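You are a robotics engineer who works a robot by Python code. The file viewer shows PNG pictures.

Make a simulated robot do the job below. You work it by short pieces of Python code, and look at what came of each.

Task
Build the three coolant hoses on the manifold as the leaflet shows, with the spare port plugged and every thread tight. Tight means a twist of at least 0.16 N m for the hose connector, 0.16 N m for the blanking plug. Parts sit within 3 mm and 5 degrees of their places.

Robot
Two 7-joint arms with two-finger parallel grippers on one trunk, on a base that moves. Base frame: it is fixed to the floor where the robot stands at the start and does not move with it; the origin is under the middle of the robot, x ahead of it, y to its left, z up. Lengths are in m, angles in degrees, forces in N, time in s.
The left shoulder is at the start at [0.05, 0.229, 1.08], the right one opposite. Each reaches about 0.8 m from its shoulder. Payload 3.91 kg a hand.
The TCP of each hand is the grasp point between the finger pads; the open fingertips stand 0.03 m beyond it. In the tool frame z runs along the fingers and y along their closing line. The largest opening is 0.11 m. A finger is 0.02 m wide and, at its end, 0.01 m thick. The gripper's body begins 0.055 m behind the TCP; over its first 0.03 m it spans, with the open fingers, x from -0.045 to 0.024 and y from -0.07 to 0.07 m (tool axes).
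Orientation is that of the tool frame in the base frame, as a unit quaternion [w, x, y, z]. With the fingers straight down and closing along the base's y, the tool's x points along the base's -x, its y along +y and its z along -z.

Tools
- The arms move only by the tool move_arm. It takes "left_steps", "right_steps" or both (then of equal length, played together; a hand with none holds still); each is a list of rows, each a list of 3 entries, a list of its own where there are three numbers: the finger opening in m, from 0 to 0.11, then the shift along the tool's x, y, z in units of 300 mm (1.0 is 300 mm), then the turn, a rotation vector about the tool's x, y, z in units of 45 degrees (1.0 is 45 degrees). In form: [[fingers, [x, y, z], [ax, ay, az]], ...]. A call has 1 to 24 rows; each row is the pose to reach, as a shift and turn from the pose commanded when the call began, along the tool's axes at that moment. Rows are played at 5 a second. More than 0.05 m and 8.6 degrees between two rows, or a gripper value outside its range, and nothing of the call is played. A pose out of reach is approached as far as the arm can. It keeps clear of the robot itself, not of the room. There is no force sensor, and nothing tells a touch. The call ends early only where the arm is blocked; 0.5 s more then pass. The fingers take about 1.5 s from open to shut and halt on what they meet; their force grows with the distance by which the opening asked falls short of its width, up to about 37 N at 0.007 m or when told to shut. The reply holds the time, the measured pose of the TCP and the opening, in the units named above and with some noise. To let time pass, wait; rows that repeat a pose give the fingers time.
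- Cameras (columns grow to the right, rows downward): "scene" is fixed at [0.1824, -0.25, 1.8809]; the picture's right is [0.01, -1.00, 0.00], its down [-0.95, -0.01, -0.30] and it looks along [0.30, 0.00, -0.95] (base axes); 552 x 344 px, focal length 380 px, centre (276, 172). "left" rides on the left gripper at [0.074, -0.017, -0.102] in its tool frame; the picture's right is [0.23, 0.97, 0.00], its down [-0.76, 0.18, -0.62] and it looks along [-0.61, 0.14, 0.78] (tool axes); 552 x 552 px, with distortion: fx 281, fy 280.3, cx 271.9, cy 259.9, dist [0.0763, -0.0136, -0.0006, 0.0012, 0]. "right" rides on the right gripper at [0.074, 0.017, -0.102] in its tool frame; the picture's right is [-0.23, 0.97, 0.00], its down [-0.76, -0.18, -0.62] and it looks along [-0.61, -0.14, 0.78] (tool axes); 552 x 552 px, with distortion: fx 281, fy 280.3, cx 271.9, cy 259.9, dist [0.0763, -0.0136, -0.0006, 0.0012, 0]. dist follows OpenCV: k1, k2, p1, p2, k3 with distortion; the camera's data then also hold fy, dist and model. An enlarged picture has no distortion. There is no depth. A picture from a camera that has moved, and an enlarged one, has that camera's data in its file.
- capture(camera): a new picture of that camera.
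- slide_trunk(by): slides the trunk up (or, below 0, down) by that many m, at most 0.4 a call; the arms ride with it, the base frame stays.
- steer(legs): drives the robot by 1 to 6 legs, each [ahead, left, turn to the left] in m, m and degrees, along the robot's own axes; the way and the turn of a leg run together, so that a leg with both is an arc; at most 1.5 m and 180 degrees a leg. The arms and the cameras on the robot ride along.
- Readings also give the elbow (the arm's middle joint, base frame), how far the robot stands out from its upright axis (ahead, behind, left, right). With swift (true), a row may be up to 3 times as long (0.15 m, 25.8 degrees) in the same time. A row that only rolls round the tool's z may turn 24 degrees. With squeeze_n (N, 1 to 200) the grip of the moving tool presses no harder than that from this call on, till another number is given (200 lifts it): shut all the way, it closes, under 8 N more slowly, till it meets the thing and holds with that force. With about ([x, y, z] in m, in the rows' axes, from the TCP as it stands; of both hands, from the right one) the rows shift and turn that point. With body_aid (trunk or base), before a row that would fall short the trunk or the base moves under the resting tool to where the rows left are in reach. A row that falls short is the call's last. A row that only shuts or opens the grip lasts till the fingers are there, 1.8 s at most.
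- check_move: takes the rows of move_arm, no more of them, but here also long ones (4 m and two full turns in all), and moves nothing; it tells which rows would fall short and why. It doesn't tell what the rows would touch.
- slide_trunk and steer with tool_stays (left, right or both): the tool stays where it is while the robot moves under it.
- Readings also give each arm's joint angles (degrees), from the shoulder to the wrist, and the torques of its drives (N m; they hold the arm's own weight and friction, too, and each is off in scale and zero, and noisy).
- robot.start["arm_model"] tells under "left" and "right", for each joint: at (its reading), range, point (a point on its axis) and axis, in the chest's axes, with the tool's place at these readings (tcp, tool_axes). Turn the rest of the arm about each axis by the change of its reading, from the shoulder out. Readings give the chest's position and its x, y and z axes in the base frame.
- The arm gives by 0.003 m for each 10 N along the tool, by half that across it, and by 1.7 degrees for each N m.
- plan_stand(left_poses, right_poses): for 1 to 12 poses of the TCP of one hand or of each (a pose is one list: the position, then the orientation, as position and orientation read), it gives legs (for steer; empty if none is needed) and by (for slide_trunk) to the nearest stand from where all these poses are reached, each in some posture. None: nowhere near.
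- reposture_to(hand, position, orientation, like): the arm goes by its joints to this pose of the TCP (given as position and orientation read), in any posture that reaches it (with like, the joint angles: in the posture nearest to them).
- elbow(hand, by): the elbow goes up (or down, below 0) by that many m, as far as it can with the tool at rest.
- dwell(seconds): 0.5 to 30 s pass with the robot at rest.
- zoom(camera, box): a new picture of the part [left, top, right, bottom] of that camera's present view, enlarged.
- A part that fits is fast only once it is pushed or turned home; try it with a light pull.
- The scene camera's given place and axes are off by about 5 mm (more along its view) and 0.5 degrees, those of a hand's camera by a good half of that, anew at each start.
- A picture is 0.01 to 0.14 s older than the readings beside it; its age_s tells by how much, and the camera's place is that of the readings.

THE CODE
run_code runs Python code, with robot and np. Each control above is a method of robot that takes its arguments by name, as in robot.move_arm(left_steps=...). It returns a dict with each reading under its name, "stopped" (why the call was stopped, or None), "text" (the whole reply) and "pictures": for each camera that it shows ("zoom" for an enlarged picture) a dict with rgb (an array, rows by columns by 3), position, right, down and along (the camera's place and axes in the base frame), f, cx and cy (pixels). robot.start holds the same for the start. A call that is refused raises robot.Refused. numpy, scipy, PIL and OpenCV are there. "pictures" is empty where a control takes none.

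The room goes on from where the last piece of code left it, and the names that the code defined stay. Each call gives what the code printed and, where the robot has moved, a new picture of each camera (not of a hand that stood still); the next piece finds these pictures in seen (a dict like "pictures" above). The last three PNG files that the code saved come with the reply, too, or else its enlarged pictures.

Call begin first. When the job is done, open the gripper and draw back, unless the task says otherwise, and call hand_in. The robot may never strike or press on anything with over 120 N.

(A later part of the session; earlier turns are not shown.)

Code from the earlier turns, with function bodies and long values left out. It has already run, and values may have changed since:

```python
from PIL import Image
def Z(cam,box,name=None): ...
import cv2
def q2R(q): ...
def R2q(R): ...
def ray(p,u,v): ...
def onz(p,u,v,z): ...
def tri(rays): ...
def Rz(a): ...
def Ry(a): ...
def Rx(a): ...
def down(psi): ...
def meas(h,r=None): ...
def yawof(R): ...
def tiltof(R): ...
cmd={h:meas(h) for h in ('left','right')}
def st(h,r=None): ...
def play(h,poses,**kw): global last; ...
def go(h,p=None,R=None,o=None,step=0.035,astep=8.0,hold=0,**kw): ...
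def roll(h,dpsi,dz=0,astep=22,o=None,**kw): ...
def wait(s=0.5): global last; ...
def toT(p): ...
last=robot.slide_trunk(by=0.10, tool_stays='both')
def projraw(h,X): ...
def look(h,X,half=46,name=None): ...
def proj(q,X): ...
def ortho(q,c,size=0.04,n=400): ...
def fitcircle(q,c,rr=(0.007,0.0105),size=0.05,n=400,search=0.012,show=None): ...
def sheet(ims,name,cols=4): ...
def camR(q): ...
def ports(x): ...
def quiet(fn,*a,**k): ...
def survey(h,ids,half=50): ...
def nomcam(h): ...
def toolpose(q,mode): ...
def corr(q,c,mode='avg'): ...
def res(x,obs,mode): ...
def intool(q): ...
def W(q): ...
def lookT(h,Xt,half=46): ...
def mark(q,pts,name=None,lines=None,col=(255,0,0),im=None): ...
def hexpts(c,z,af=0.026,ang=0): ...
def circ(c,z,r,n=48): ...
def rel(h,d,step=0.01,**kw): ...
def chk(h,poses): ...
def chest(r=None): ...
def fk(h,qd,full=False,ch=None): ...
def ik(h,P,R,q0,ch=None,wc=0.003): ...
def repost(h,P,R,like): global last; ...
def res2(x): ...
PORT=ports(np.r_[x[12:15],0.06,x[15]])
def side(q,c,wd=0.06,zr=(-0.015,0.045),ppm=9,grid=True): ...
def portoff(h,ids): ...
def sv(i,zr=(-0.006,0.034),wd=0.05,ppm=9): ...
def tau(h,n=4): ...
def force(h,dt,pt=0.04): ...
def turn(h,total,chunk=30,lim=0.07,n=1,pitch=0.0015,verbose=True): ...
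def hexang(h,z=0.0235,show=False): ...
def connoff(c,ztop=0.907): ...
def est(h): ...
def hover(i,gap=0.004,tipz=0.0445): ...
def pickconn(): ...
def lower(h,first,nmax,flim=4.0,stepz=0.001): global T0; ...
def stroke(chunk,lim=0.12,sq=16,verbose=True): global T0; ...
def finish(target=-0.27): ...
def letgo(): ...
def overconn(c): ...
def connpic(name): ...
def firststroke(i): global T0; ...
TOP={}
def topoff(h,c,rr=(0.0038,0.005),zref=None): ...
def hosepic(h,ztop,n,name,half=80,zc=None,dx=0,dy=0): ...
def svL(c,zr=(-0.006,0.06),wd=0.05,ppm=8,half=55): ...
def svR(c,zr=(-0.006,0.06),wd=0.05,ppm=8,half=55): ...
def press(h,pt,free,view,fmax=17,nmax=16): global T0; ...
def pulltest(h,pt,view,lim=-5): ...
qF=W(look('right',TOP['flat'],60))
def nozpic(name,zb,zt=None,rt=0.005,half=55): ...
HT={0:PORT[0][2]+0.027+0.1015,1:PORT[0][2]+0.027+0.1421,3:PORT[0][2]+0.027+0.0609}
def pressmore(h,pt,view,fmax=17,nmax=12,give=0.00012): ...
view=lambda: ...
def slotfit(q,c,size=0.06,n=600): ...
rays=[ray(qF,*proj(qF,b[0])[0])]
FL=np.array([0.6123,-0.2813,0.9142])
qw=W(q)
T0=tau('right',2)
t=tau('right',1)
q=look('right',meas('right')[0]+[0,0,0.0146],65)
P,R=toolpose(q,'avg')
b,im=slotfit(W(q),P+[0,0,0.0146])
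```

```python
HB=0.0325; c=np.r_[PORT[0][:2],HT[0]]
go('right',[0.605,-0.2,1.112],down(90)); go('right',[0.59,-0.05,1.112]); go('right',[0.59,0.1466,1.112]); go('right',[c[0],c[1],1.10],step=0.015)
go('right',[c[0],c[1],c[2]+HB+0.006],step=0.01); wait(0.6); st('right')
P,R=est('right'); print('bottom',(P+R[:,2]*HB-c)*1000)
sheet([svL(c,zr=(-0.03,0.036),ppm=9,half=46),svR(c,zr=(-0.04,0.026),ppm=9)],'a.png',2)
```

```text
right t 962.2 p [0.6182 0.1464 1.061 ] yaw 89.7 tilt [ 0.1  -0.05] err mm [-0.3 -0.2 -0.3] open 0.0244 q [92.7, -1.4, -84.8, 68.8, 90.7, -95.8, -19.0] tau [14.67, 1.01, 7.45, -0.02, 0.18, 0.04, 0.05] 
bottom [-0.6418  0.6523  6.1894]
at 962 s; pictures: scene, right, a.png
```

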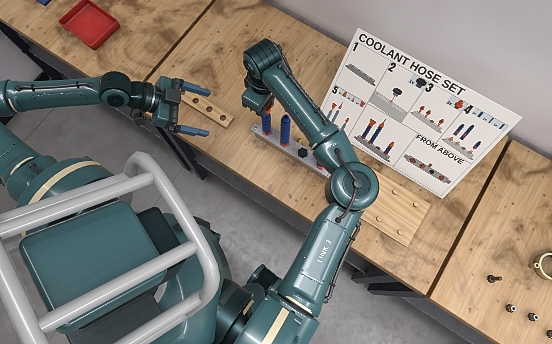

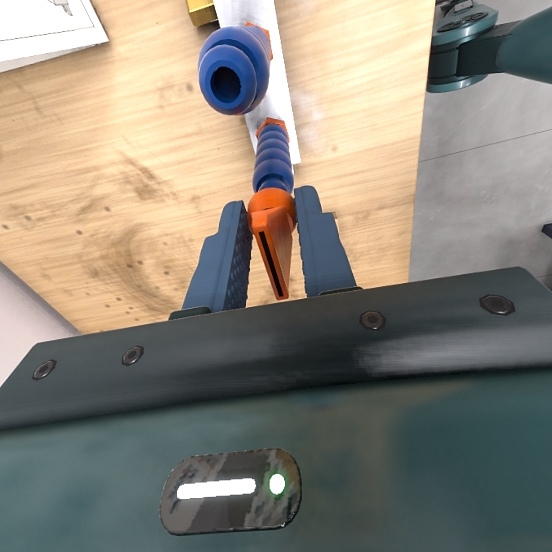

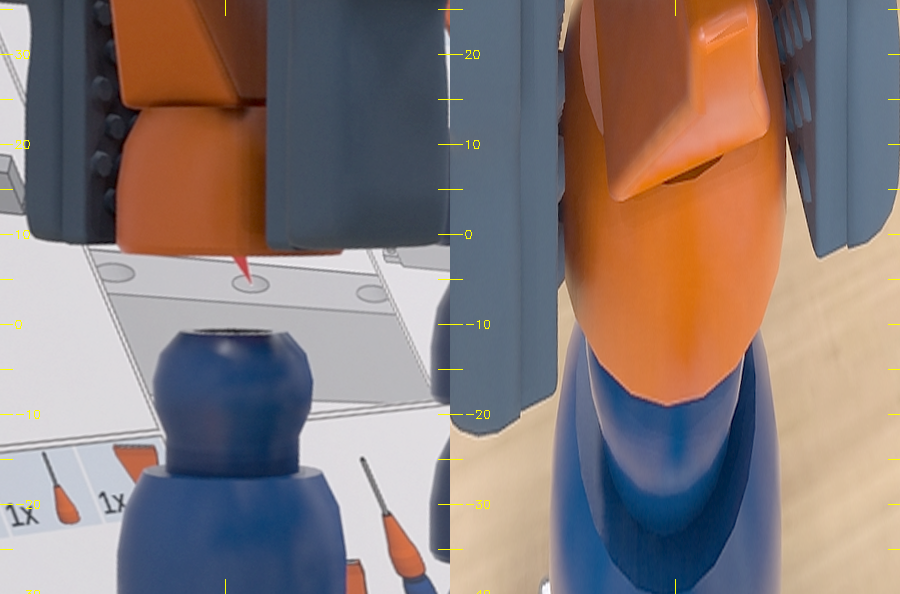

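```python
rel('right',[-0.0006,0.0004,-0.006],step=0.002); wait(0.6); st('right')
P,R=est('right'); print('bottom',(P+R[:,2]*HB-c)*1000)
sheet([svL(c,zr=(-0.03,0.036),ppm=9,half=46),svR(c,zr=(-0.04,0.026),ppm=9)],'a.png',2)
```

```text
right t 963.9 p [0.6191 0.1467 1.0555] yaw 89.7 tilt [ 0.1  -0.05] err mm [ 1.2 -0.3  0.2] open 0.0244 q [92.1, -1.5, -85.1, 68.9, 90.2, -95.3, -18.9] tau [14.62, 1.31, 7.47, 0.2, 0.18, 0.04, 0.04] 
bottom [0.0233 0.8907 0.4965]
at 964 s; pictures: scene, right, a.png
```

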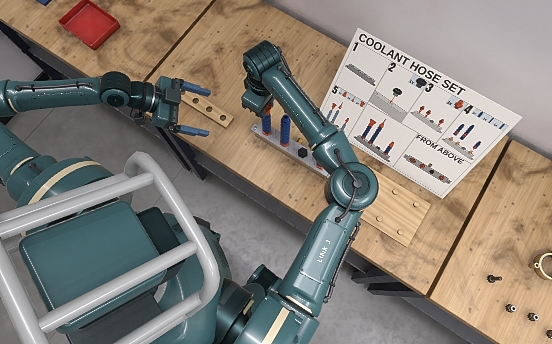

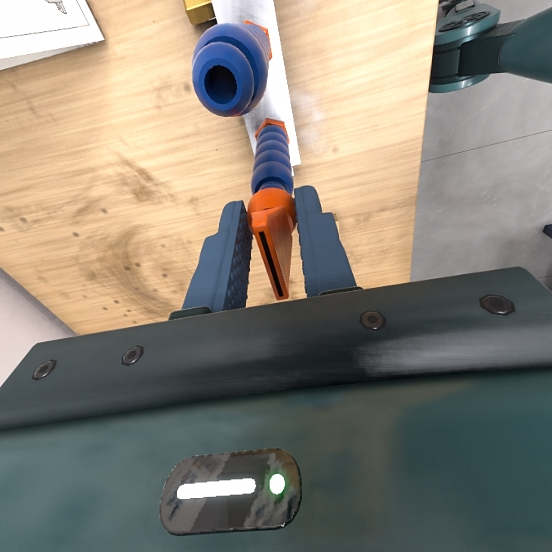

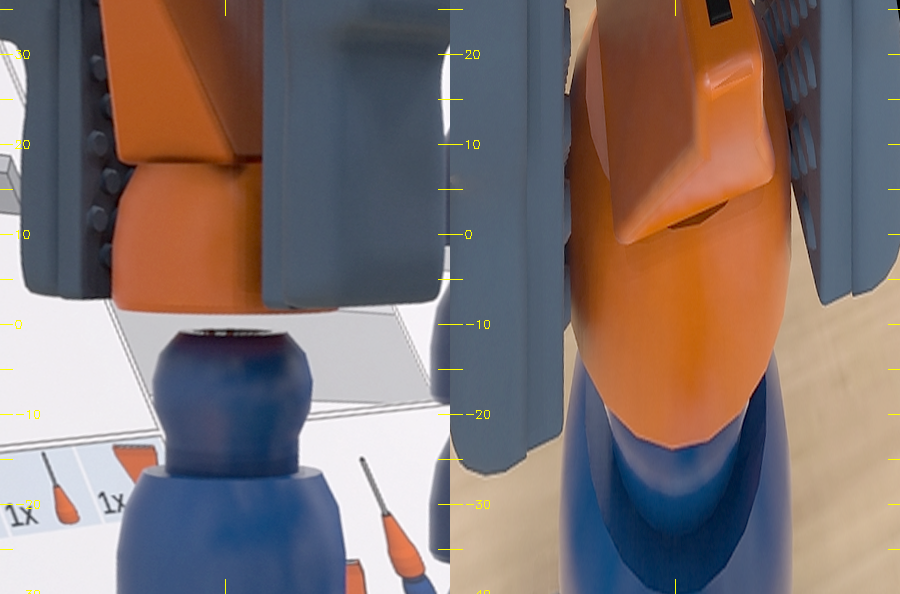

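```python
rel('right',[-0.0006,-0.0004,0]); T0=tau('right',3)
rel('right',[0,0,-0.005],step=0.002)
view=lambda: svL(c,zr=(-0.035,0.015),ppm=4,wd=0.05,half=46)
F,ims=pressmore('right',HB,view,fmax=26,nmax=24); sheet(ims,'a.png',6)
```

```text
cmd [0.6173 0.1466 1.0491] [0.6169 0.1462 1.0491] [2.7 0.2 1.5] 0.0244
cmd [0.6176 0.1466 1.0479] [0.6176 0.1471 1.0477] [1.2 0.1 2.6] 0.0244
cmd [0.6176 0.1466 1.0467] [0.6183 0.1468 1.0472] [ 0.9 -0.   3.8] 0.0244
cmd [0.6176 0.1466 1.0455] [0.6183 0.147  1.047 ] [ 1.7 -1.   4.7] 0.0244
cmd [0.6178 0.1465 1.0443] [0.6183 0.147  1.0467] [ 1.  -0.4  6.1] 0.0244
cmd [0.6178 0.1465 1.0431] [0.6182 0.1469 1.0467] [ 1.  -0.4  6.5] 0.0244
cmd [0.6178 0.1465 1.0419] [0.6173 0.1476 1.0471] [ 1.1 -0.5  9.6] 0.0244
cmd [0.6178 0.1465 1.0407] [0.6173 0.1476 1.0466] [ 1.1 -0.6 10. ] 0.0244
cmd [0.6178 0.1465 1.0395] [0.6189 0.1459 1.0458] [ 2.1  1.2 11.3] 0.0244
cmd [0.6181 0.1466 1.0383] [0.6189 0.1463 1.0454] [ 1.4 -0.3 13.1] 0.0244
cmd [0.6181 0.1466 1.0371] [0.6179 0.1459 1.0446] [ 0.5  0.1 15. ] 0.0244
cmd [0.6181 0.1466 1.0359] [0.6172 0.1467 1.0422] [ 0.5  0.3 11.9] 0.0244
cmd [0.6181 0.1466 1.0347] [0.6174 0.1466 1.0405] [ 1.  -0.2 11.9] 0.0244
cmd [0.6181 0.1466 1.0335] [0.6175 0.1464 1.0403] [ 0.4  0.2 13.3] 0.0244
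cmd [0.6181 0.1466 1.0323] [0.6167 0.1456 1.0396] [ 0.8 -0.3 15.4] 0.0244
cmd [0.6181 0.1466 1.0311] [0.6167 0.1456 1.0396] [ 0.9 -0.7 17.5] 0.0244
cmd [0.6181 0.1466 1.0299] [0.6167 0.1457 1.0395] [ 0.9 -1.  19.2] 0.0244
cmd [0.6181 0.1466 1.0287] [0.6167 0.1457 1.0395] [ 0.8 -1.2 20.9] 0.0244
cmd [0.6181 0.1466 1.0275] [0.6167 0.1457 1.0394] [ 0.8 -1.4 23. ] 0.0244
cmd [0.6182 0.1465 1.0263] [0.6167 0.1457 1.0394] [ 0.7 -1.7 26.5] 0.0244
at 996 s; pictures: scene, right, a.png
```

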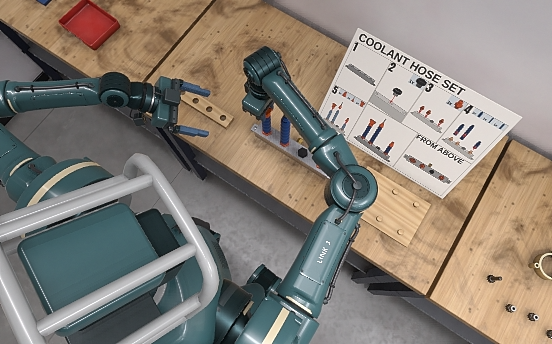

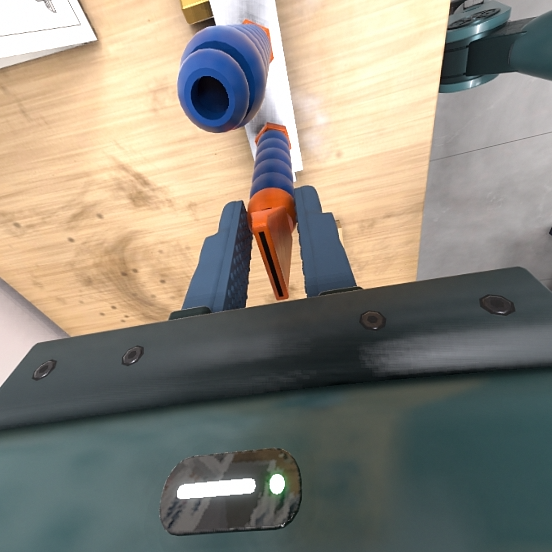

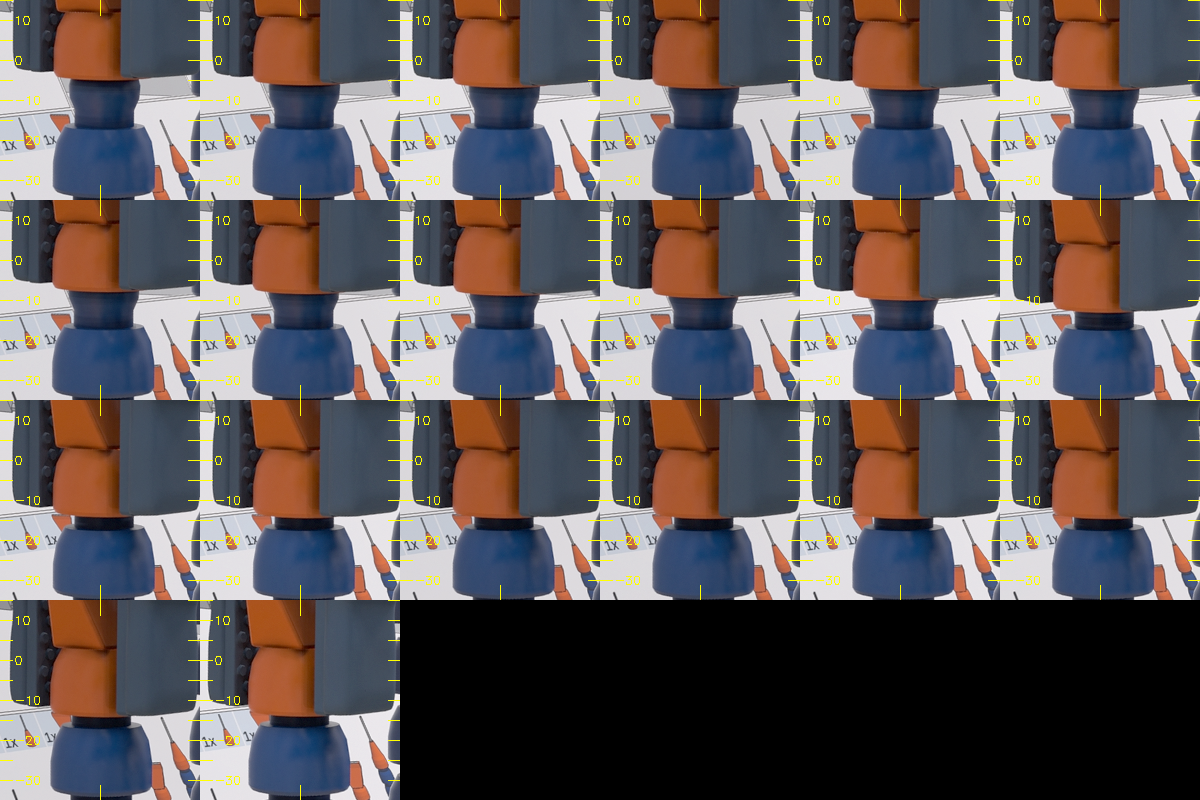

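```python
view=lambda: svL(PORT[0],zr=(0.0,0.17),ppm=4,wd=0.06,half=100)
ims=[view()]
p=cmd['right'][0].copy(); p[2]=1.0375; go('right',p,step=0.003)
held,i2=pulltest('right',HB,view,lim=-6); print(held); ims+=i2
if held:
    go('right',o=0.042,hold=1); wait(0.5); rel('right',[0,0,0.03],step=0.01); rel('right',[0,0,0.045],step=0.02); wait(0.6); st('right')
    ims.append(view())
    cc=np.r_[PORT[0][:2],1.0405+0.0146]; q=look('right',cc,60); b,im=slotfit(W(q),cc); print(b); Image.fromarray(im).save('b.png')
sheet(ims,'a.png',3)
```

```text
up cmdz 1.0390 [0.6169 0.1455 1.0395] [ 0.6 -0.1  2.5]
  up cmdz 1.0405 [0.6173 0.1452 1.0396] [-0.8  1.4 -2.7]
  up cmdz 1.0420 [0.6173 0.1454 1.0396] [-0.8  0.5 -5.6]
  up cmdz 1.0435 [0.6181 0.1476 1.0399] [-1.2  0.2 -8.4]
True
right t 1008.5 p [0.617  0.1456 1.1143] yaw 89.7 tilt [0. 0.] err mm [-1.2 -0.8 -0.4] open 0.0424 q [98.5, -2.4, -81.6, 66.2, 94.5, -100.7, -19.8] tau [14.1, 1.54, 7.07, -0.1, 0.17, 0.04, 0.05] 
(array([0.618 , 0.1475, 1.0551]), np.float64(89.77164954231483), np.float64(0.03422162489398275), np.float64(0.001914501889064325))
at 1009 s; pictures: scene, right, b.png, a.png
```

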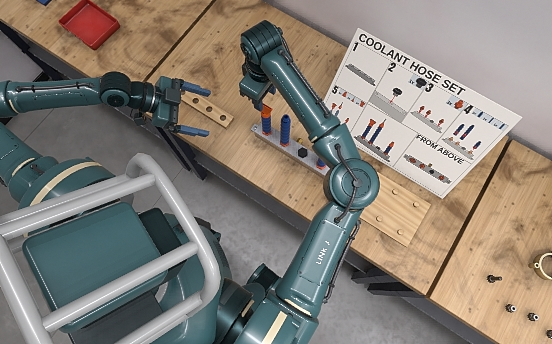

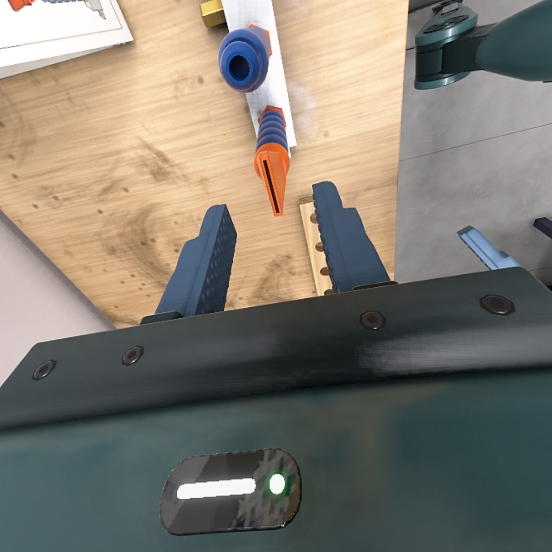

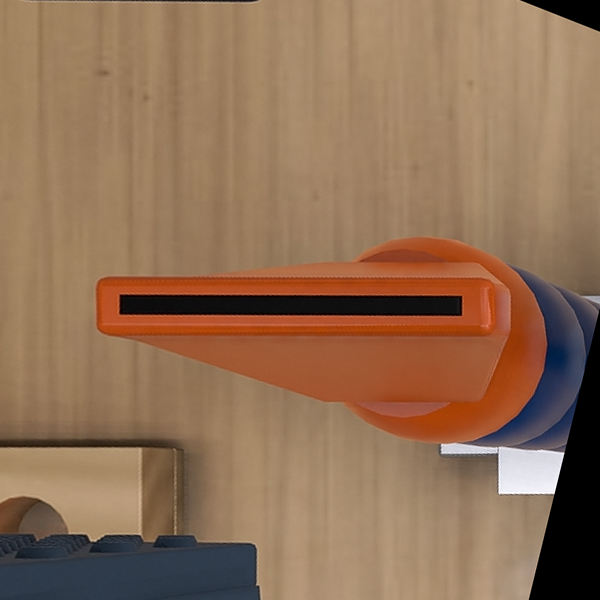

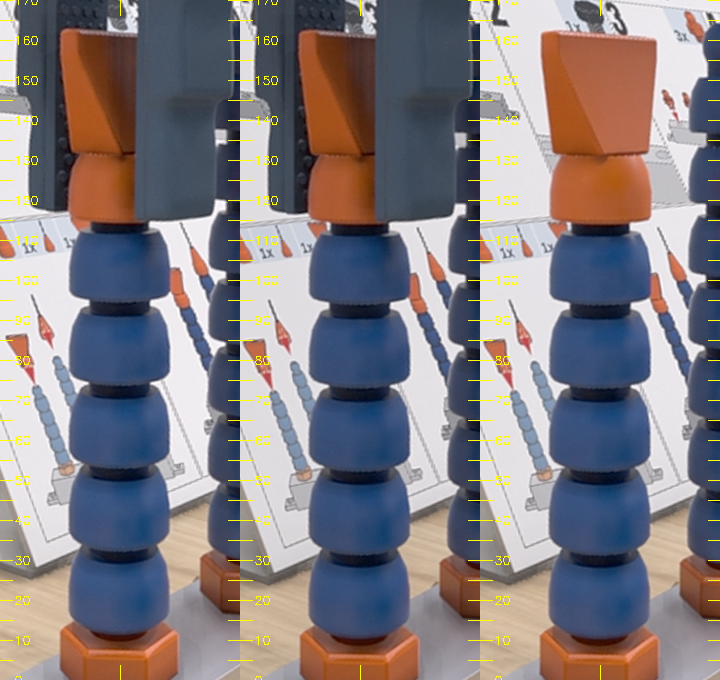

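```python
ND=TOP['needle'].copy()
go('right',[0.60,0.14,1.118]); go('right',[0.595,-0.05,1.118]); go('right',[ND[0],ND[1],1.10]); go('right',[ND[0],ND[1],0.98],step=0.025); wait(0.6); st('right')
off,P,im,q,C=topoff('right',ND,rr=(0.0013,0.0022)); ims=[im]
nb=np.array([ND[0],ND[1],0.875]); qw=W(look('right',nb+[0,0,0.02],55))
mark(qw,[ND],'a.png',[circ(ND,0.868,0.0125),circ(ND,0.874,0.0125),circ(ND,0.902,0.004)],col=(0,255,0))
```

```text
right t 1014.6 p [ 0.6238 -0.1845  0.9791] yaw 89.7 tilt [0. 0.] err mm [-1.  -0.8 -0.9] open 0.0424 q [85.6, 51.5, -88.9, 97.5, 87.0, -88.0, -43.5] tau [12.53, 1.38, 7.81, 0.51, 0.19, 0.03, 0.04] 
top [ 0.624  -0.1831  0.936 ] r 1.91 s 0.83 tool [ 0.6235 -0.1839  0.9797] off mm [0.38 0.78]
at 1015 s; pictures: scene, right, a.png
```

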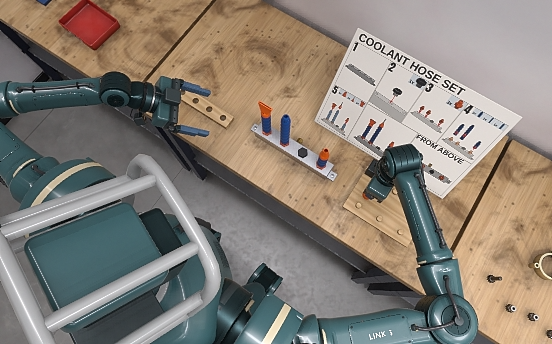

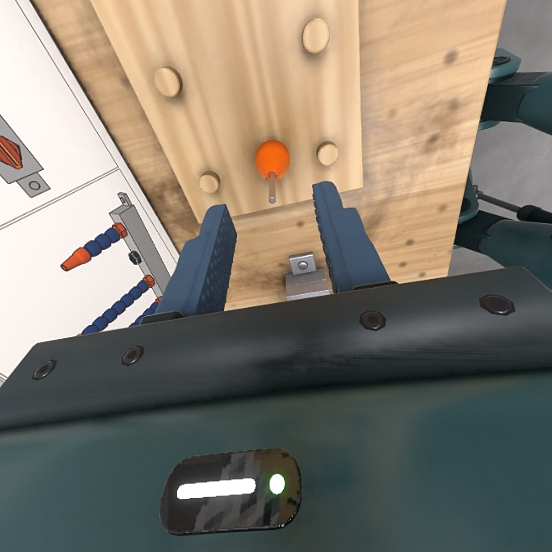

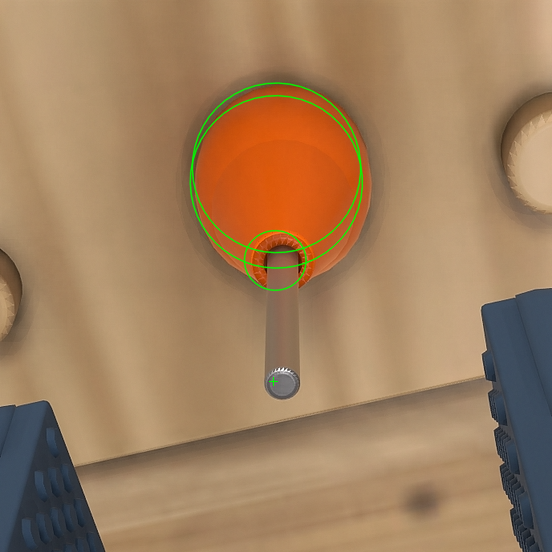

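```python
go('right',[ND[0]+0.0002,ND[1]+0.0005,0.8995],step=0.008); wait(0.6); st('right')
P,R=est('right'); print(P); qt=nozpic('a.png',P[2]-0.866,P[2]-0.902,0.004,half=60)
```

```text
right t 1017.9 p [ 0.6251 -0.1825  0.8992] yaw 89.7 tilt [0. 0.] err mm [ 0.1  0.8 -0.3] open 0.0424 q [78.9, 49.6, -93.5, 94.1, 81.8, -78.6, -43.9] tau [12.74, 1.94, 7.83, 0.95, 0.18, 0.03, 0.06] 
[ 0.6248 -0.1827  0.8998]
at 1018 s; pictures: scene, right, a.png
```

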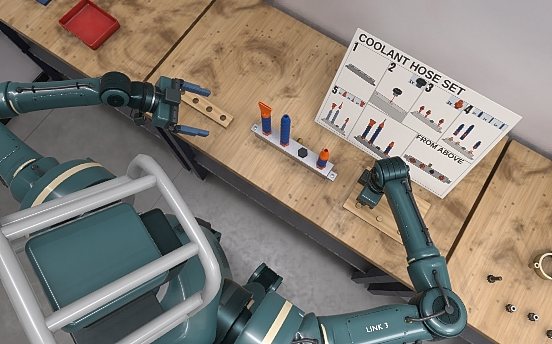

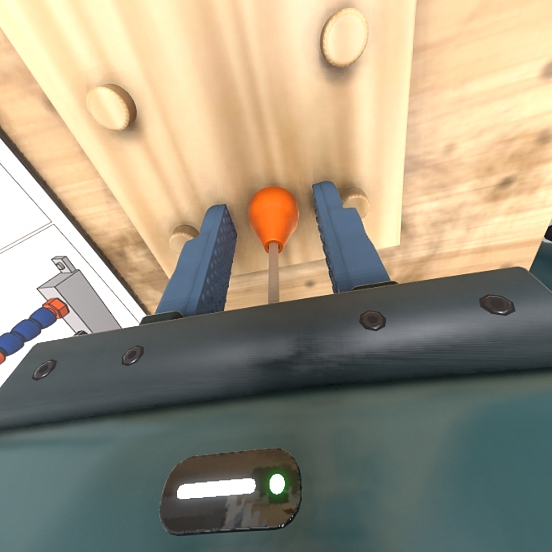

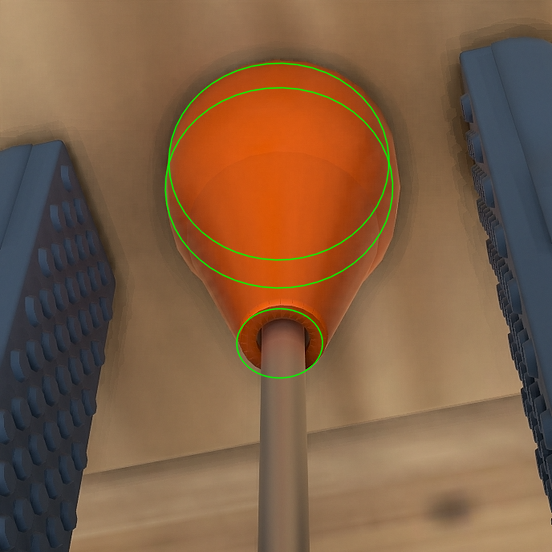

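```python
rel('right',[-0.0002,-0.0002,-0.0003]); T0=tau('right',2)
go('right',o=0.0,hold=1,squeeze_n=200); t=tau('right',2); st('right'); print(force('right',t-T0))
rel('right',[0,0,0.012],step=0.003); t=tau('right',1); print(meas('right')[0],force('right',t-T0).round(1))
rel('right',[0,0,0.02],step=0.005); wait(0.5); nozpic('b.png',0.0336,-0.0024,0.004,half=60)
go('left',[0.52,0.27,1.075],Rz(-58)@Ry(-55)@down(0),step=0.02); st('left')
HB=0.0325; c=np.r_[PORT[1][:2],HT[1]]
go('right',[0.62,-0.183,1.12],step=0.03)
chk('right',[([0.6185,-0.05,1.12],down(90)),([0.6185,0.0866,1.12],down(90)),([0.6185,0.0866,1.065],down(90)),([0.6185,0.0866,1.17],down(90))])
go('right',[c[0],c[1],1.12],step=0.03)
go('right',[c[0],c[1],c[2]+HB+0.005],step=0.008); wait(0.6); st('right')
P,R=est('right'); print('bottom',(P+R[:,2]*HB-c)*1000)
sheet([svL(c,zr=(-0.03,0.036),ppm=9,half=46),svR(c,zr=(-0.04,0.026),ppm=9)],'a.png',2)
```

```text
right t 1021.1 p [ 0.6252 -0.1826  0.8993] yaw 89.7 tilt [0. 0.] err mm [0.3 0.9 0.1] open 0.024 q [78.9, 49.6, -93.5, 94.1, 81.8, -78.6, -43.9] tau [12.56, 1.71, 7.79, 0.89, 0.16, 0.02, 0.03] 
[-0.0694 -0.0092  0.0131]
[ 0.625  -0.1842  0.9111] [-0.2 -0.1  0.2]
left t 1025.3 p [0.5214 0.2703 1.0771] yaw -58.0 tilt [ 24.78 -39.84] err mm [1.4 0.3 2.1] open 0.0998 q [66.5, 87.3, -68.0, 135.2, 103.4, -36.2, -18.4] tau [5.46, 2.59, 5.31, 0.23, 0.03, 0.86, 0.08] 
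every row is in reach
right t 1030.8 p [0.6185 0.0869 1.1007] yaw 89.7 tilt [0. 0.] err mm [-0.1  0.3 -0.2] open 0.024 q [99.5, 8.9, -85.2, 77.5, 97.8, -98.0, -19.9] tau [14.43, 0.73, 7.71, -0.54, 0.2, 0.01, 0.05] 
bottom [-0.1771  0.9857  4.7118]
at 1031 s; pictures: scene, right, left, b.png, a.png
```

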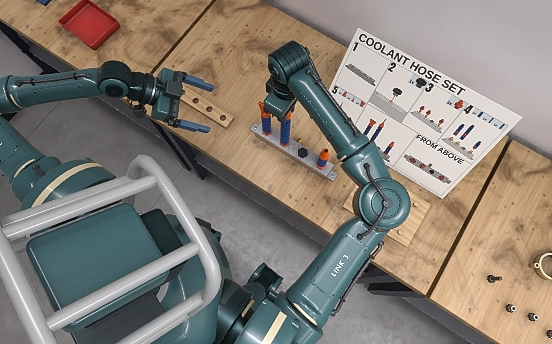

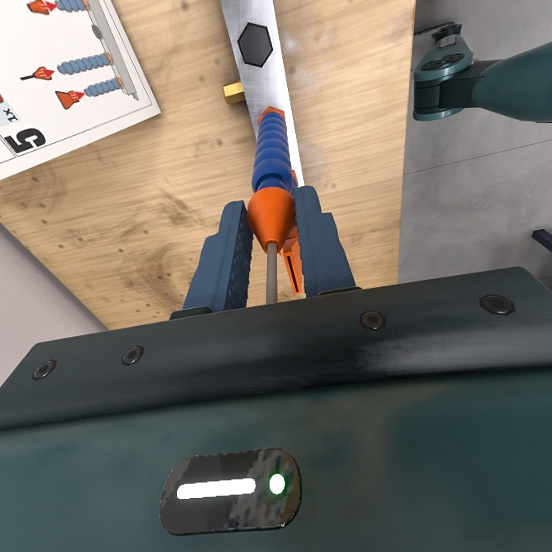

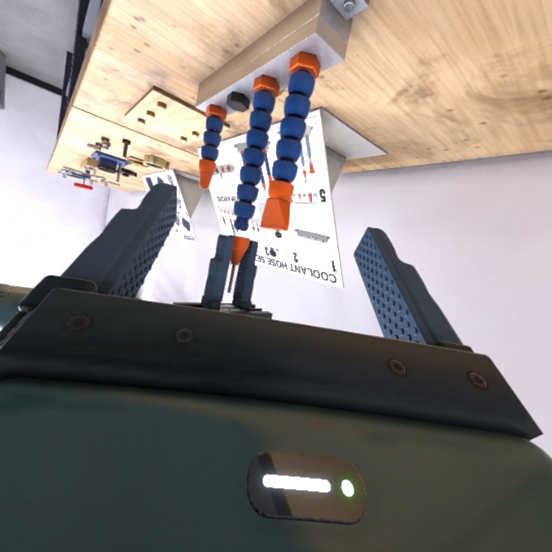

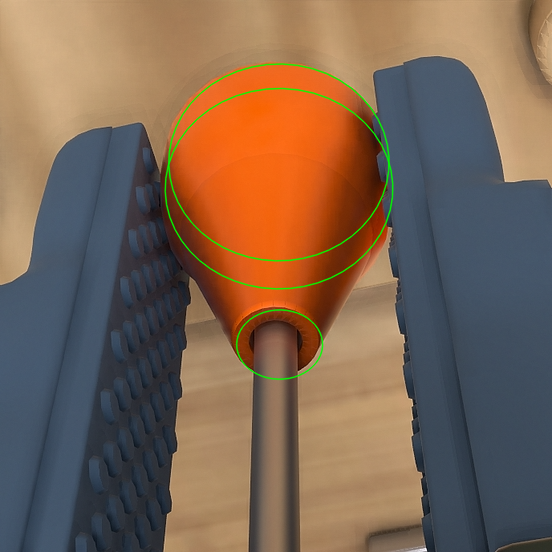

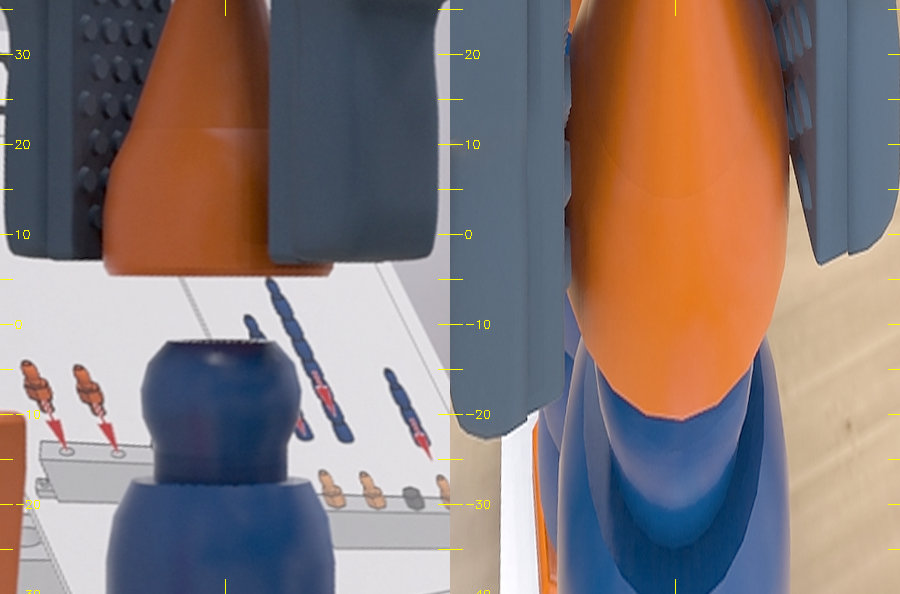

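```python
rel('right',[-0.0003,0,-0.0055],step=0.002); wait(0.6); st('right')
sheet([svL(c,zr=(-0.03,0.036),ppm=9,half=46),svR(c,zr=(-0.04,0.026),ppm=9)],'a.png',2)
```

```text
right t 1032.2 p [0.6175 0.0858 1.0956] yaw 89.7 tilt [0. 0.] err mm [-0.8 -0.7  0.2] open 0.024 q [99.0, 9.1, -85.4, 78.1, 97.4, -97.6, -19.6] tau [14.52, 0.89, 7.63, -0.63, 0.17, 0.04, 0.04]
at 1032 s; pictures: scene, right, a.png
```

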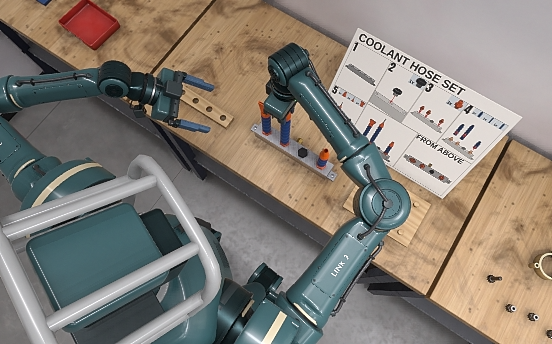

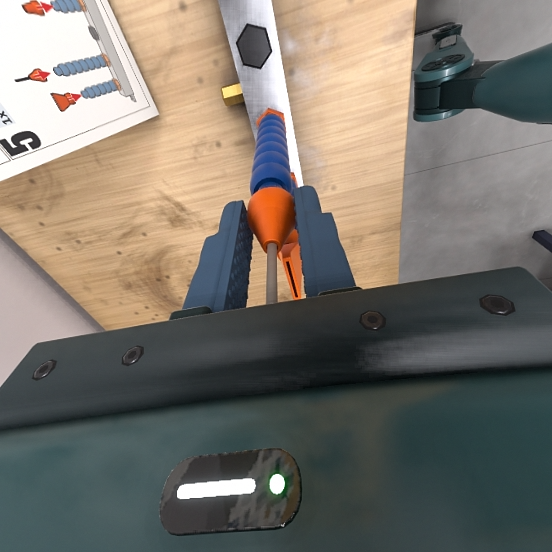

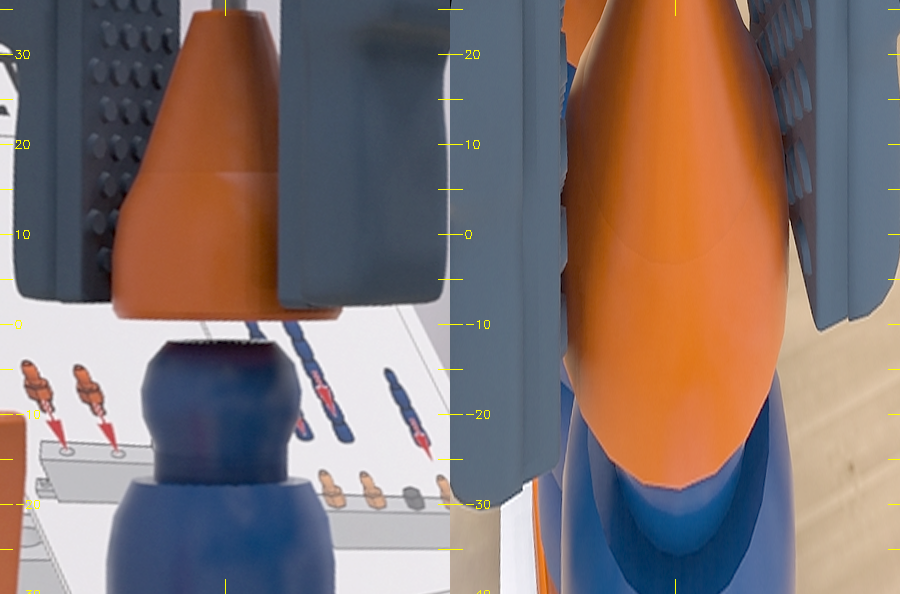

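```python
rel('right',[0.00035,0.00035,0]); T0=tau('right',3)
rel('right',[0,0,-0.005],step=0.002)
view=lambda: svL(c,zr=(-0.035,0.015),ppm=4,wd=0.05,half=46)
F,ims=pressmore('right',HB,view,fmax=25,nmax=24); sheet(ims,'a.png',6)
```

```text
cmd [0.6186 0.0869 1.0892] [0.618  0.0876 1.0893] [ 1.4 -0.2  0.9] 0.0242
cmd [0.6186 0.0869 1.088 ] [0.6187 0.0869 1.0891] [ 0.6 -0.1  2.3] 0.0242
cmd [0.6186 0.0869 1.0868] [0.6189 0.086  1.0881] [ 0.6 -0.1  3.5] 0.0242
cmd [0.6186 0.0869 1.0856] [0.6188 0.0861 1.0878] [ 0.7 -0.2  4.1] 0.0242
cmd [0.6186 0.0869 1.0844] [0.6179 0.0863 1.0889] [ 0.7 -0.4  5.8] 0.0242
cmd [0.6186 0.0869 1.0832] [0.6179 0.0863 1.0886] [ 0.7 -0.5  7.7] 0.0242
cmd [0.6186 0.0869 1.082 ] [0.6192 0.0867 1.0878] [ 0.9 -0.8  9.5] 0.0242
cmd [0.6186 0.0869 1.0808] [0.618  0.0875 1.0872] [ 0.9 -0.9 10.5] 0.0242
cmd [0.6186 0.0869 1.0796] [0.618  0.0875 1.087 ] [ 0.9 -0.9 11.2] 0.0242
cmd [0.6186 0.0869 1.0784] [0.6182 0.0871 1.087 ] [ 0.9 -1.2 13.3] 0.0242
cmd [0.6186 0.0869 1.0772] [0.6182 0.0871 1.0866] [ 0.9 -1.4 15.2] 0.0242
cmd [0.6187 0.0868 1.076 ] [0.6172 0.0868 1.0815] [ 0.7 -1.2 11.9] 0.0242
cmd [0.6187 0.0868 1.0748] [0.6177 0.0866 1.0816] [ 0.7 -1.1 11.8] 0.0242
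cmd [0.6187 0.0868 1.0736] [0.6173 0.0873 1.0804] [ 0.7 -1.2 14.6] 0.0242
cmd [0.6187 0.0868 1.0724] [0.6173 0.0873 1.0804] [ 0.6 -1.2 14.5] 0.0242
cmd [0.6187 0.0868 1.0712] [0.6173 0.0873 1.0803] [ 0.6 -1.5 18.6] 0.0242
cmd [0.6188 0.0866 1.07  ] [0.6174 0.0871 1.0802] [-0.  -0.6 20.3] 0.0242
cmd [0.6188 0.0866 1.0688] [0.6175 0.0871 1.0802] [-0.1 -0.5 22.2] 0.0242
cmd [0.6188 0.0866 1.0676] [0.6178 0.0861 1.0815] [ 1.5 -1.1 25.9] 0.0242
at 1063 s; pictures: scene, right, a.png
```

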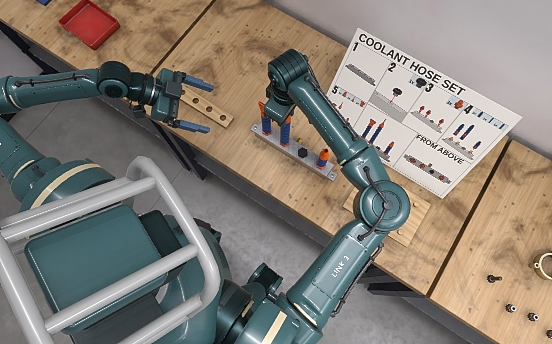

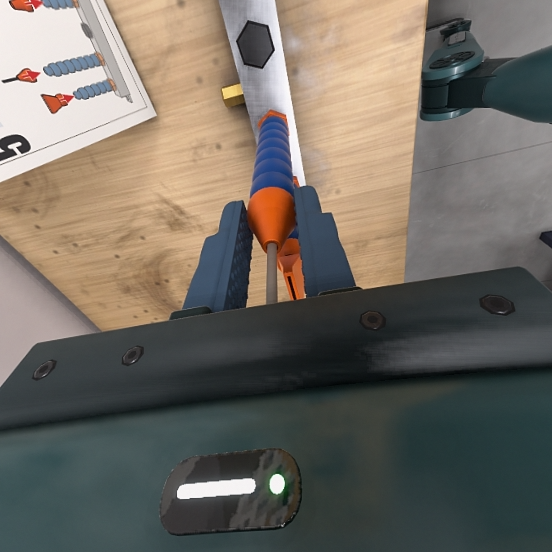

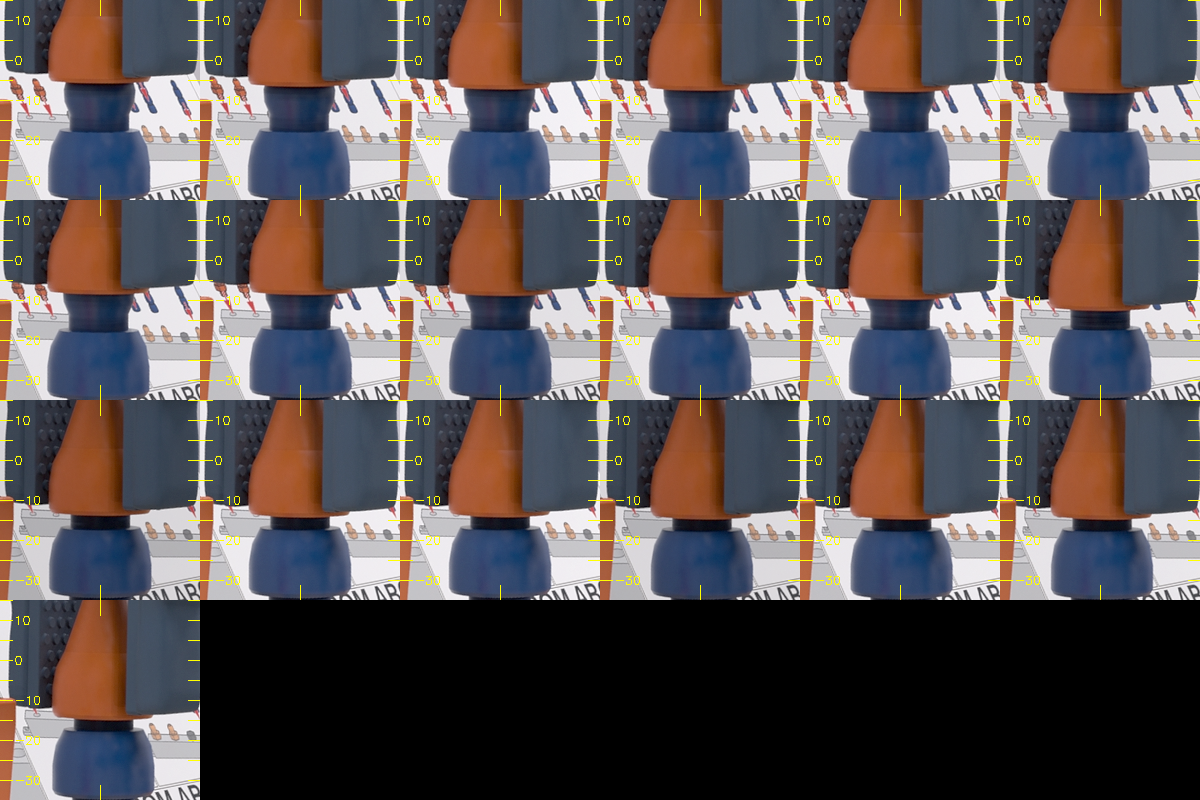

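```python
view=lambda: svL(PORT[1],zr=(0.0,0.23),ppm=3.4,wd=0.07,half=115)
p=cmd['right'][0].copy(); p[2]=1.0785; go('right',p,step=0.003)
held,ims=pulltest('right',HB,view,lim=-6); print(held)
if held:
    go('right',o=0.05,hold=1); wait(0.5); rel('right',[0,0,0.03],step=0.01); rel('right',[0,0,0.06],step=0.02); wait(0.6); st('right')
    ims.append(view())
sheet(ims,'a.png',2)
```

```text
up cmdz 1.0800 [0.6183 0.0859 1.0806] [-0.  -0.2 -0.4]
  up cmdz 1.0815 [0.6184 0.0859 1.0807] [-0.1 -0.1 -3. ]
  up cmdz 1.0830 [0.618  0.0856 1.0808] [ 0.6  0.7 -5.5]
  up cmdz 1.0845 [0.6184 0.0856 1.0808] [-0.3  0.2 -8.4]
True
right t 1075.2 p [0.6176 0.0853 1.1691] yaw 89.8 tilt [0.16 0.05] err mm [-1.2 -1.3 -0.9] open 0.0502 q [105.8, 7.0, -81.7, 71.8, 102.0, -104.2, -22.0] tau [13.98, 2.16, 7.18, -0.82, 0.16, 0.04, 0.03]
at 1075 s; pictures: scene, right, a.png
```

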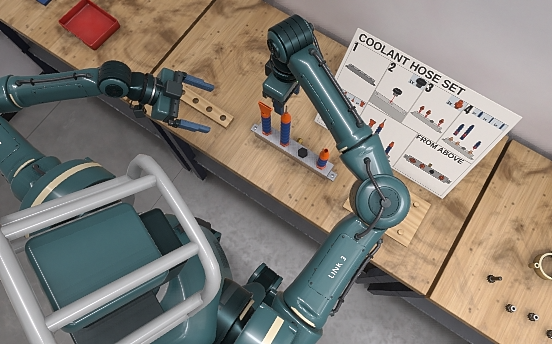

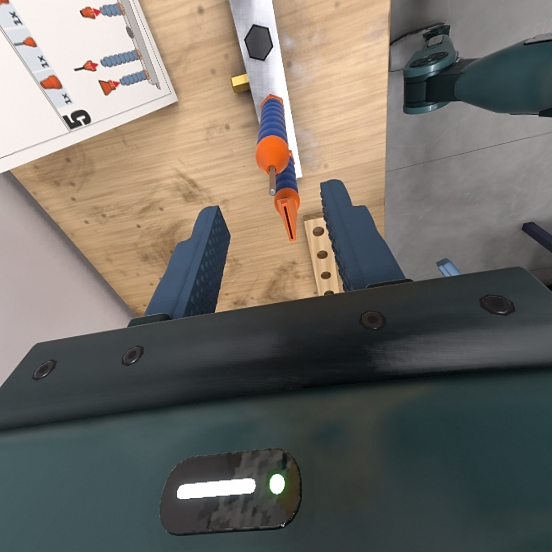

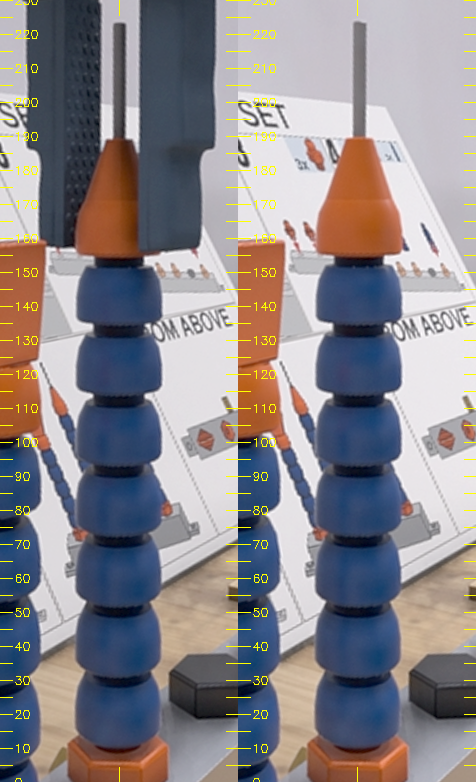

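```python
go('right',[0.60,-0.10,1.17],o=0.11); go('right',[0.55,-0.16,1.13]); roll('right',-59)
go('right',[0.52,-0.16,1.08],Rz(40)@Ry(-30)@down(0)); go('right',[0.505,-0.15,1.03],Rz(55)@Ry(-50)@down(0),step=0.02); wait(0.6); st('right')
q=W(look('right',[0.6185,0.05,0.995],110)); Image.fromarray(side(q,[0.6185,0.05,0.8943],0.22,(-0.04,0.24),3)).save('a.png')
ims=[]
for i in range(4):
    qq=W(look('right',PORT[i]+[0,0,0.01],46)); ims.append(side(qq,PORT[i],0.04,(-0.012,0.028),7))
    d=PORT[i]-qq['position']; print(i,'view dir',np.degrees(np.arctan2(d[1],d[0])))
sheet(ims,'b.png',4)
p=Z('scene',[235,90,415,185],'c.png')
```

```text
right t 1082.0 p [ 0.5054 -0.1492  1.0289] yaw 54.9 tilt [25.19 35.95] err mm [ 0.4  0.8 -1.1] open 0.11 q [90.1, 92.4, -100.1, 137.7, 94.9, -34.2, -16.0] tau [5.74, 0.17, 6.81, 0.92, 0.27, 0.66, 0.08] 
0 view dir 63.027398964556276
1 view dir 58.92202412225929
2 view dir 53.54227836640731
3 view dir 46.342111602453215
at 1082 s; pictures: scene, right, a.png, b.png, c.png
```

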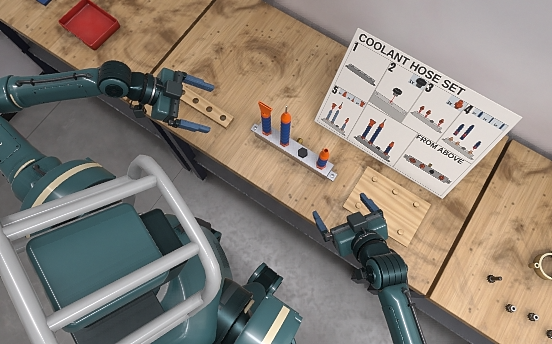

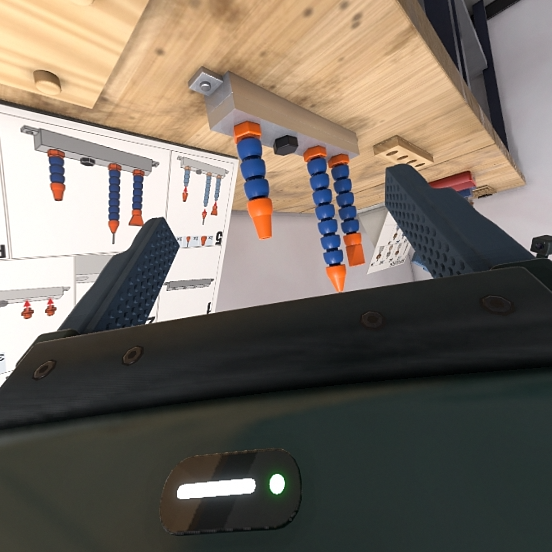

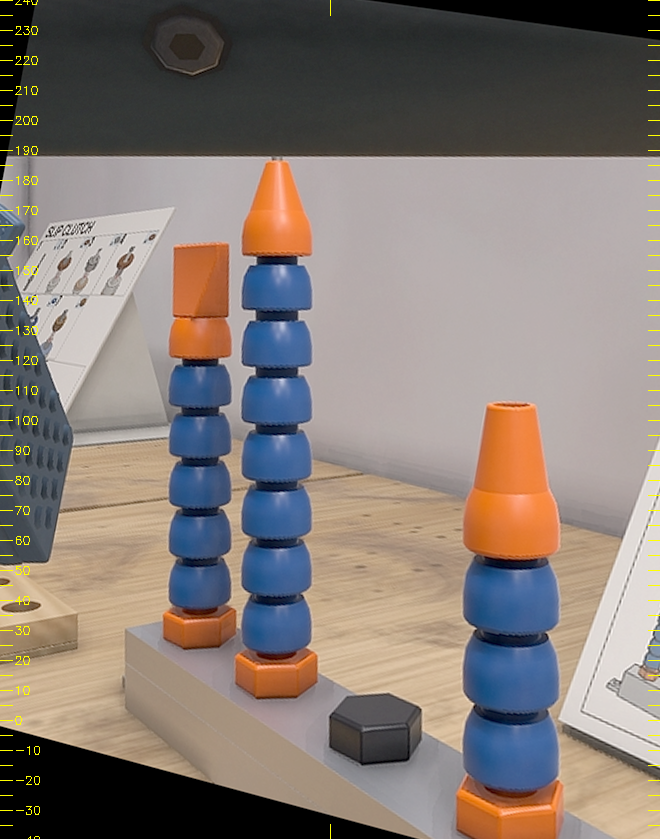

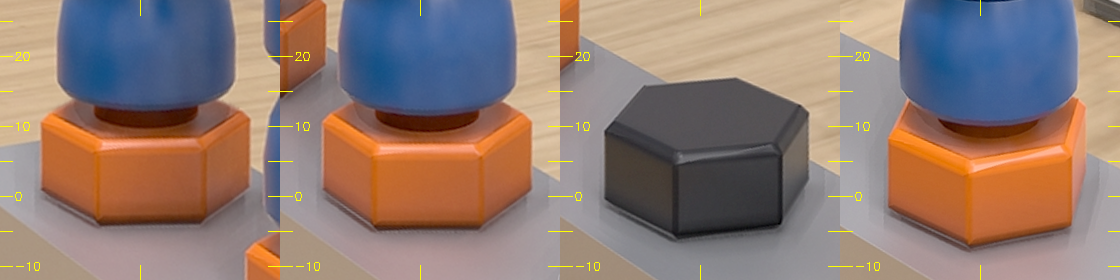

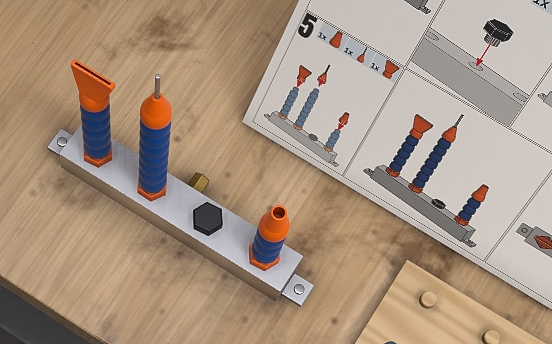

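```python
go('right',[0.51,-0.23,1.10],Rz(45)@Ry(-35)@down(0),o=0.11); go('left',[0.52,0.36,1.11],Rz(-48)@Ry(-38)@down(0),o=0.11); wait(2); st('left'); st('right')
p=Z('scene',[160,60,460,260],'a.png')
```

```text
left t 1086.5 p [0.5208 0.3586 1.1117] yaw -47.8 tilt [ 23.63 -26.55] err mm [ 0.8 -1.4  1.7] open 0.1098 q [71.2, 92.1, -56.7, 128.7, 107.2, -63.2, -11.4] tau [5.28, 2.59, 5.45, -0.84, 0.08, 0.55, 0.04] 
right t 1086.5 p [ 0.5106 -0.2297  1.0991] yaw 44.9 tilt [23.29 23.47] err mm [ 0.6  0.3 -0.9] open 0.11 q [98.8, 95.0, -84.6, 130.9, 103.9, -66.3, -8.3] tau [5.28, -0.84, 7.01, -0.72, 0.28, 0.55, 0.06]
at 1087 s; pictures: scene, right, left, a.png
```

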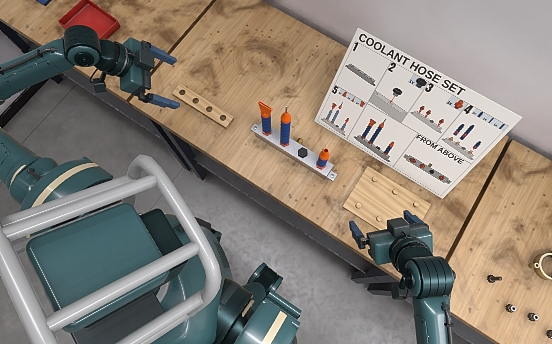

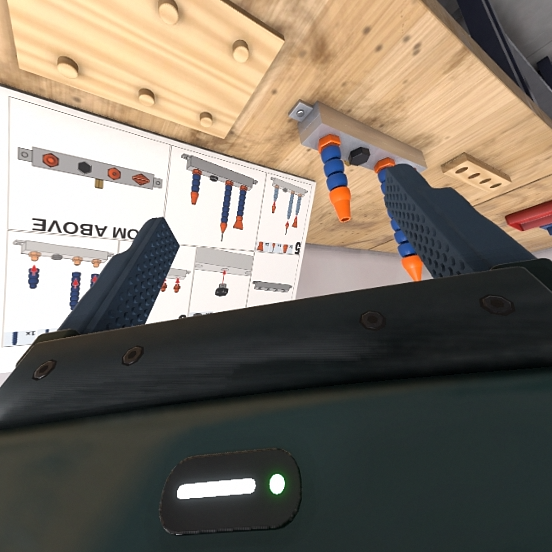

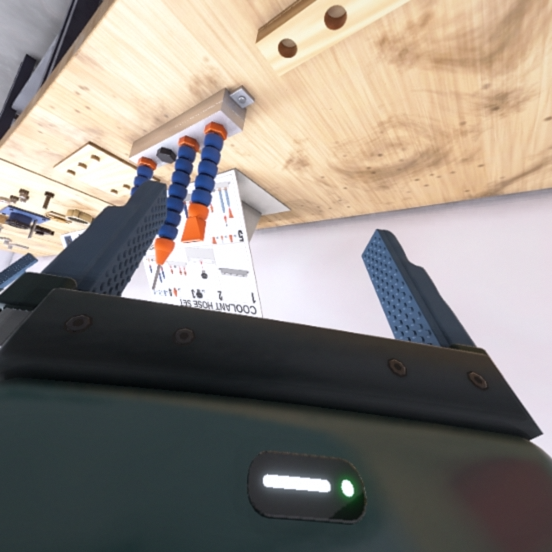

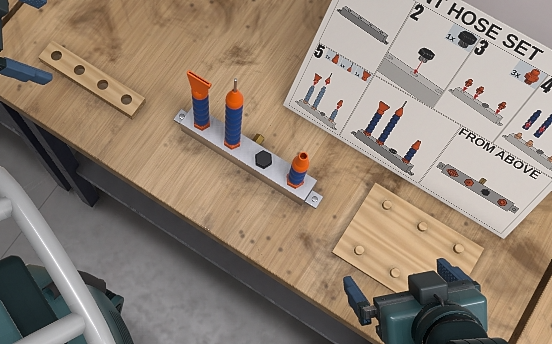

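Request:
hand_in()

```text
Handed in.
```

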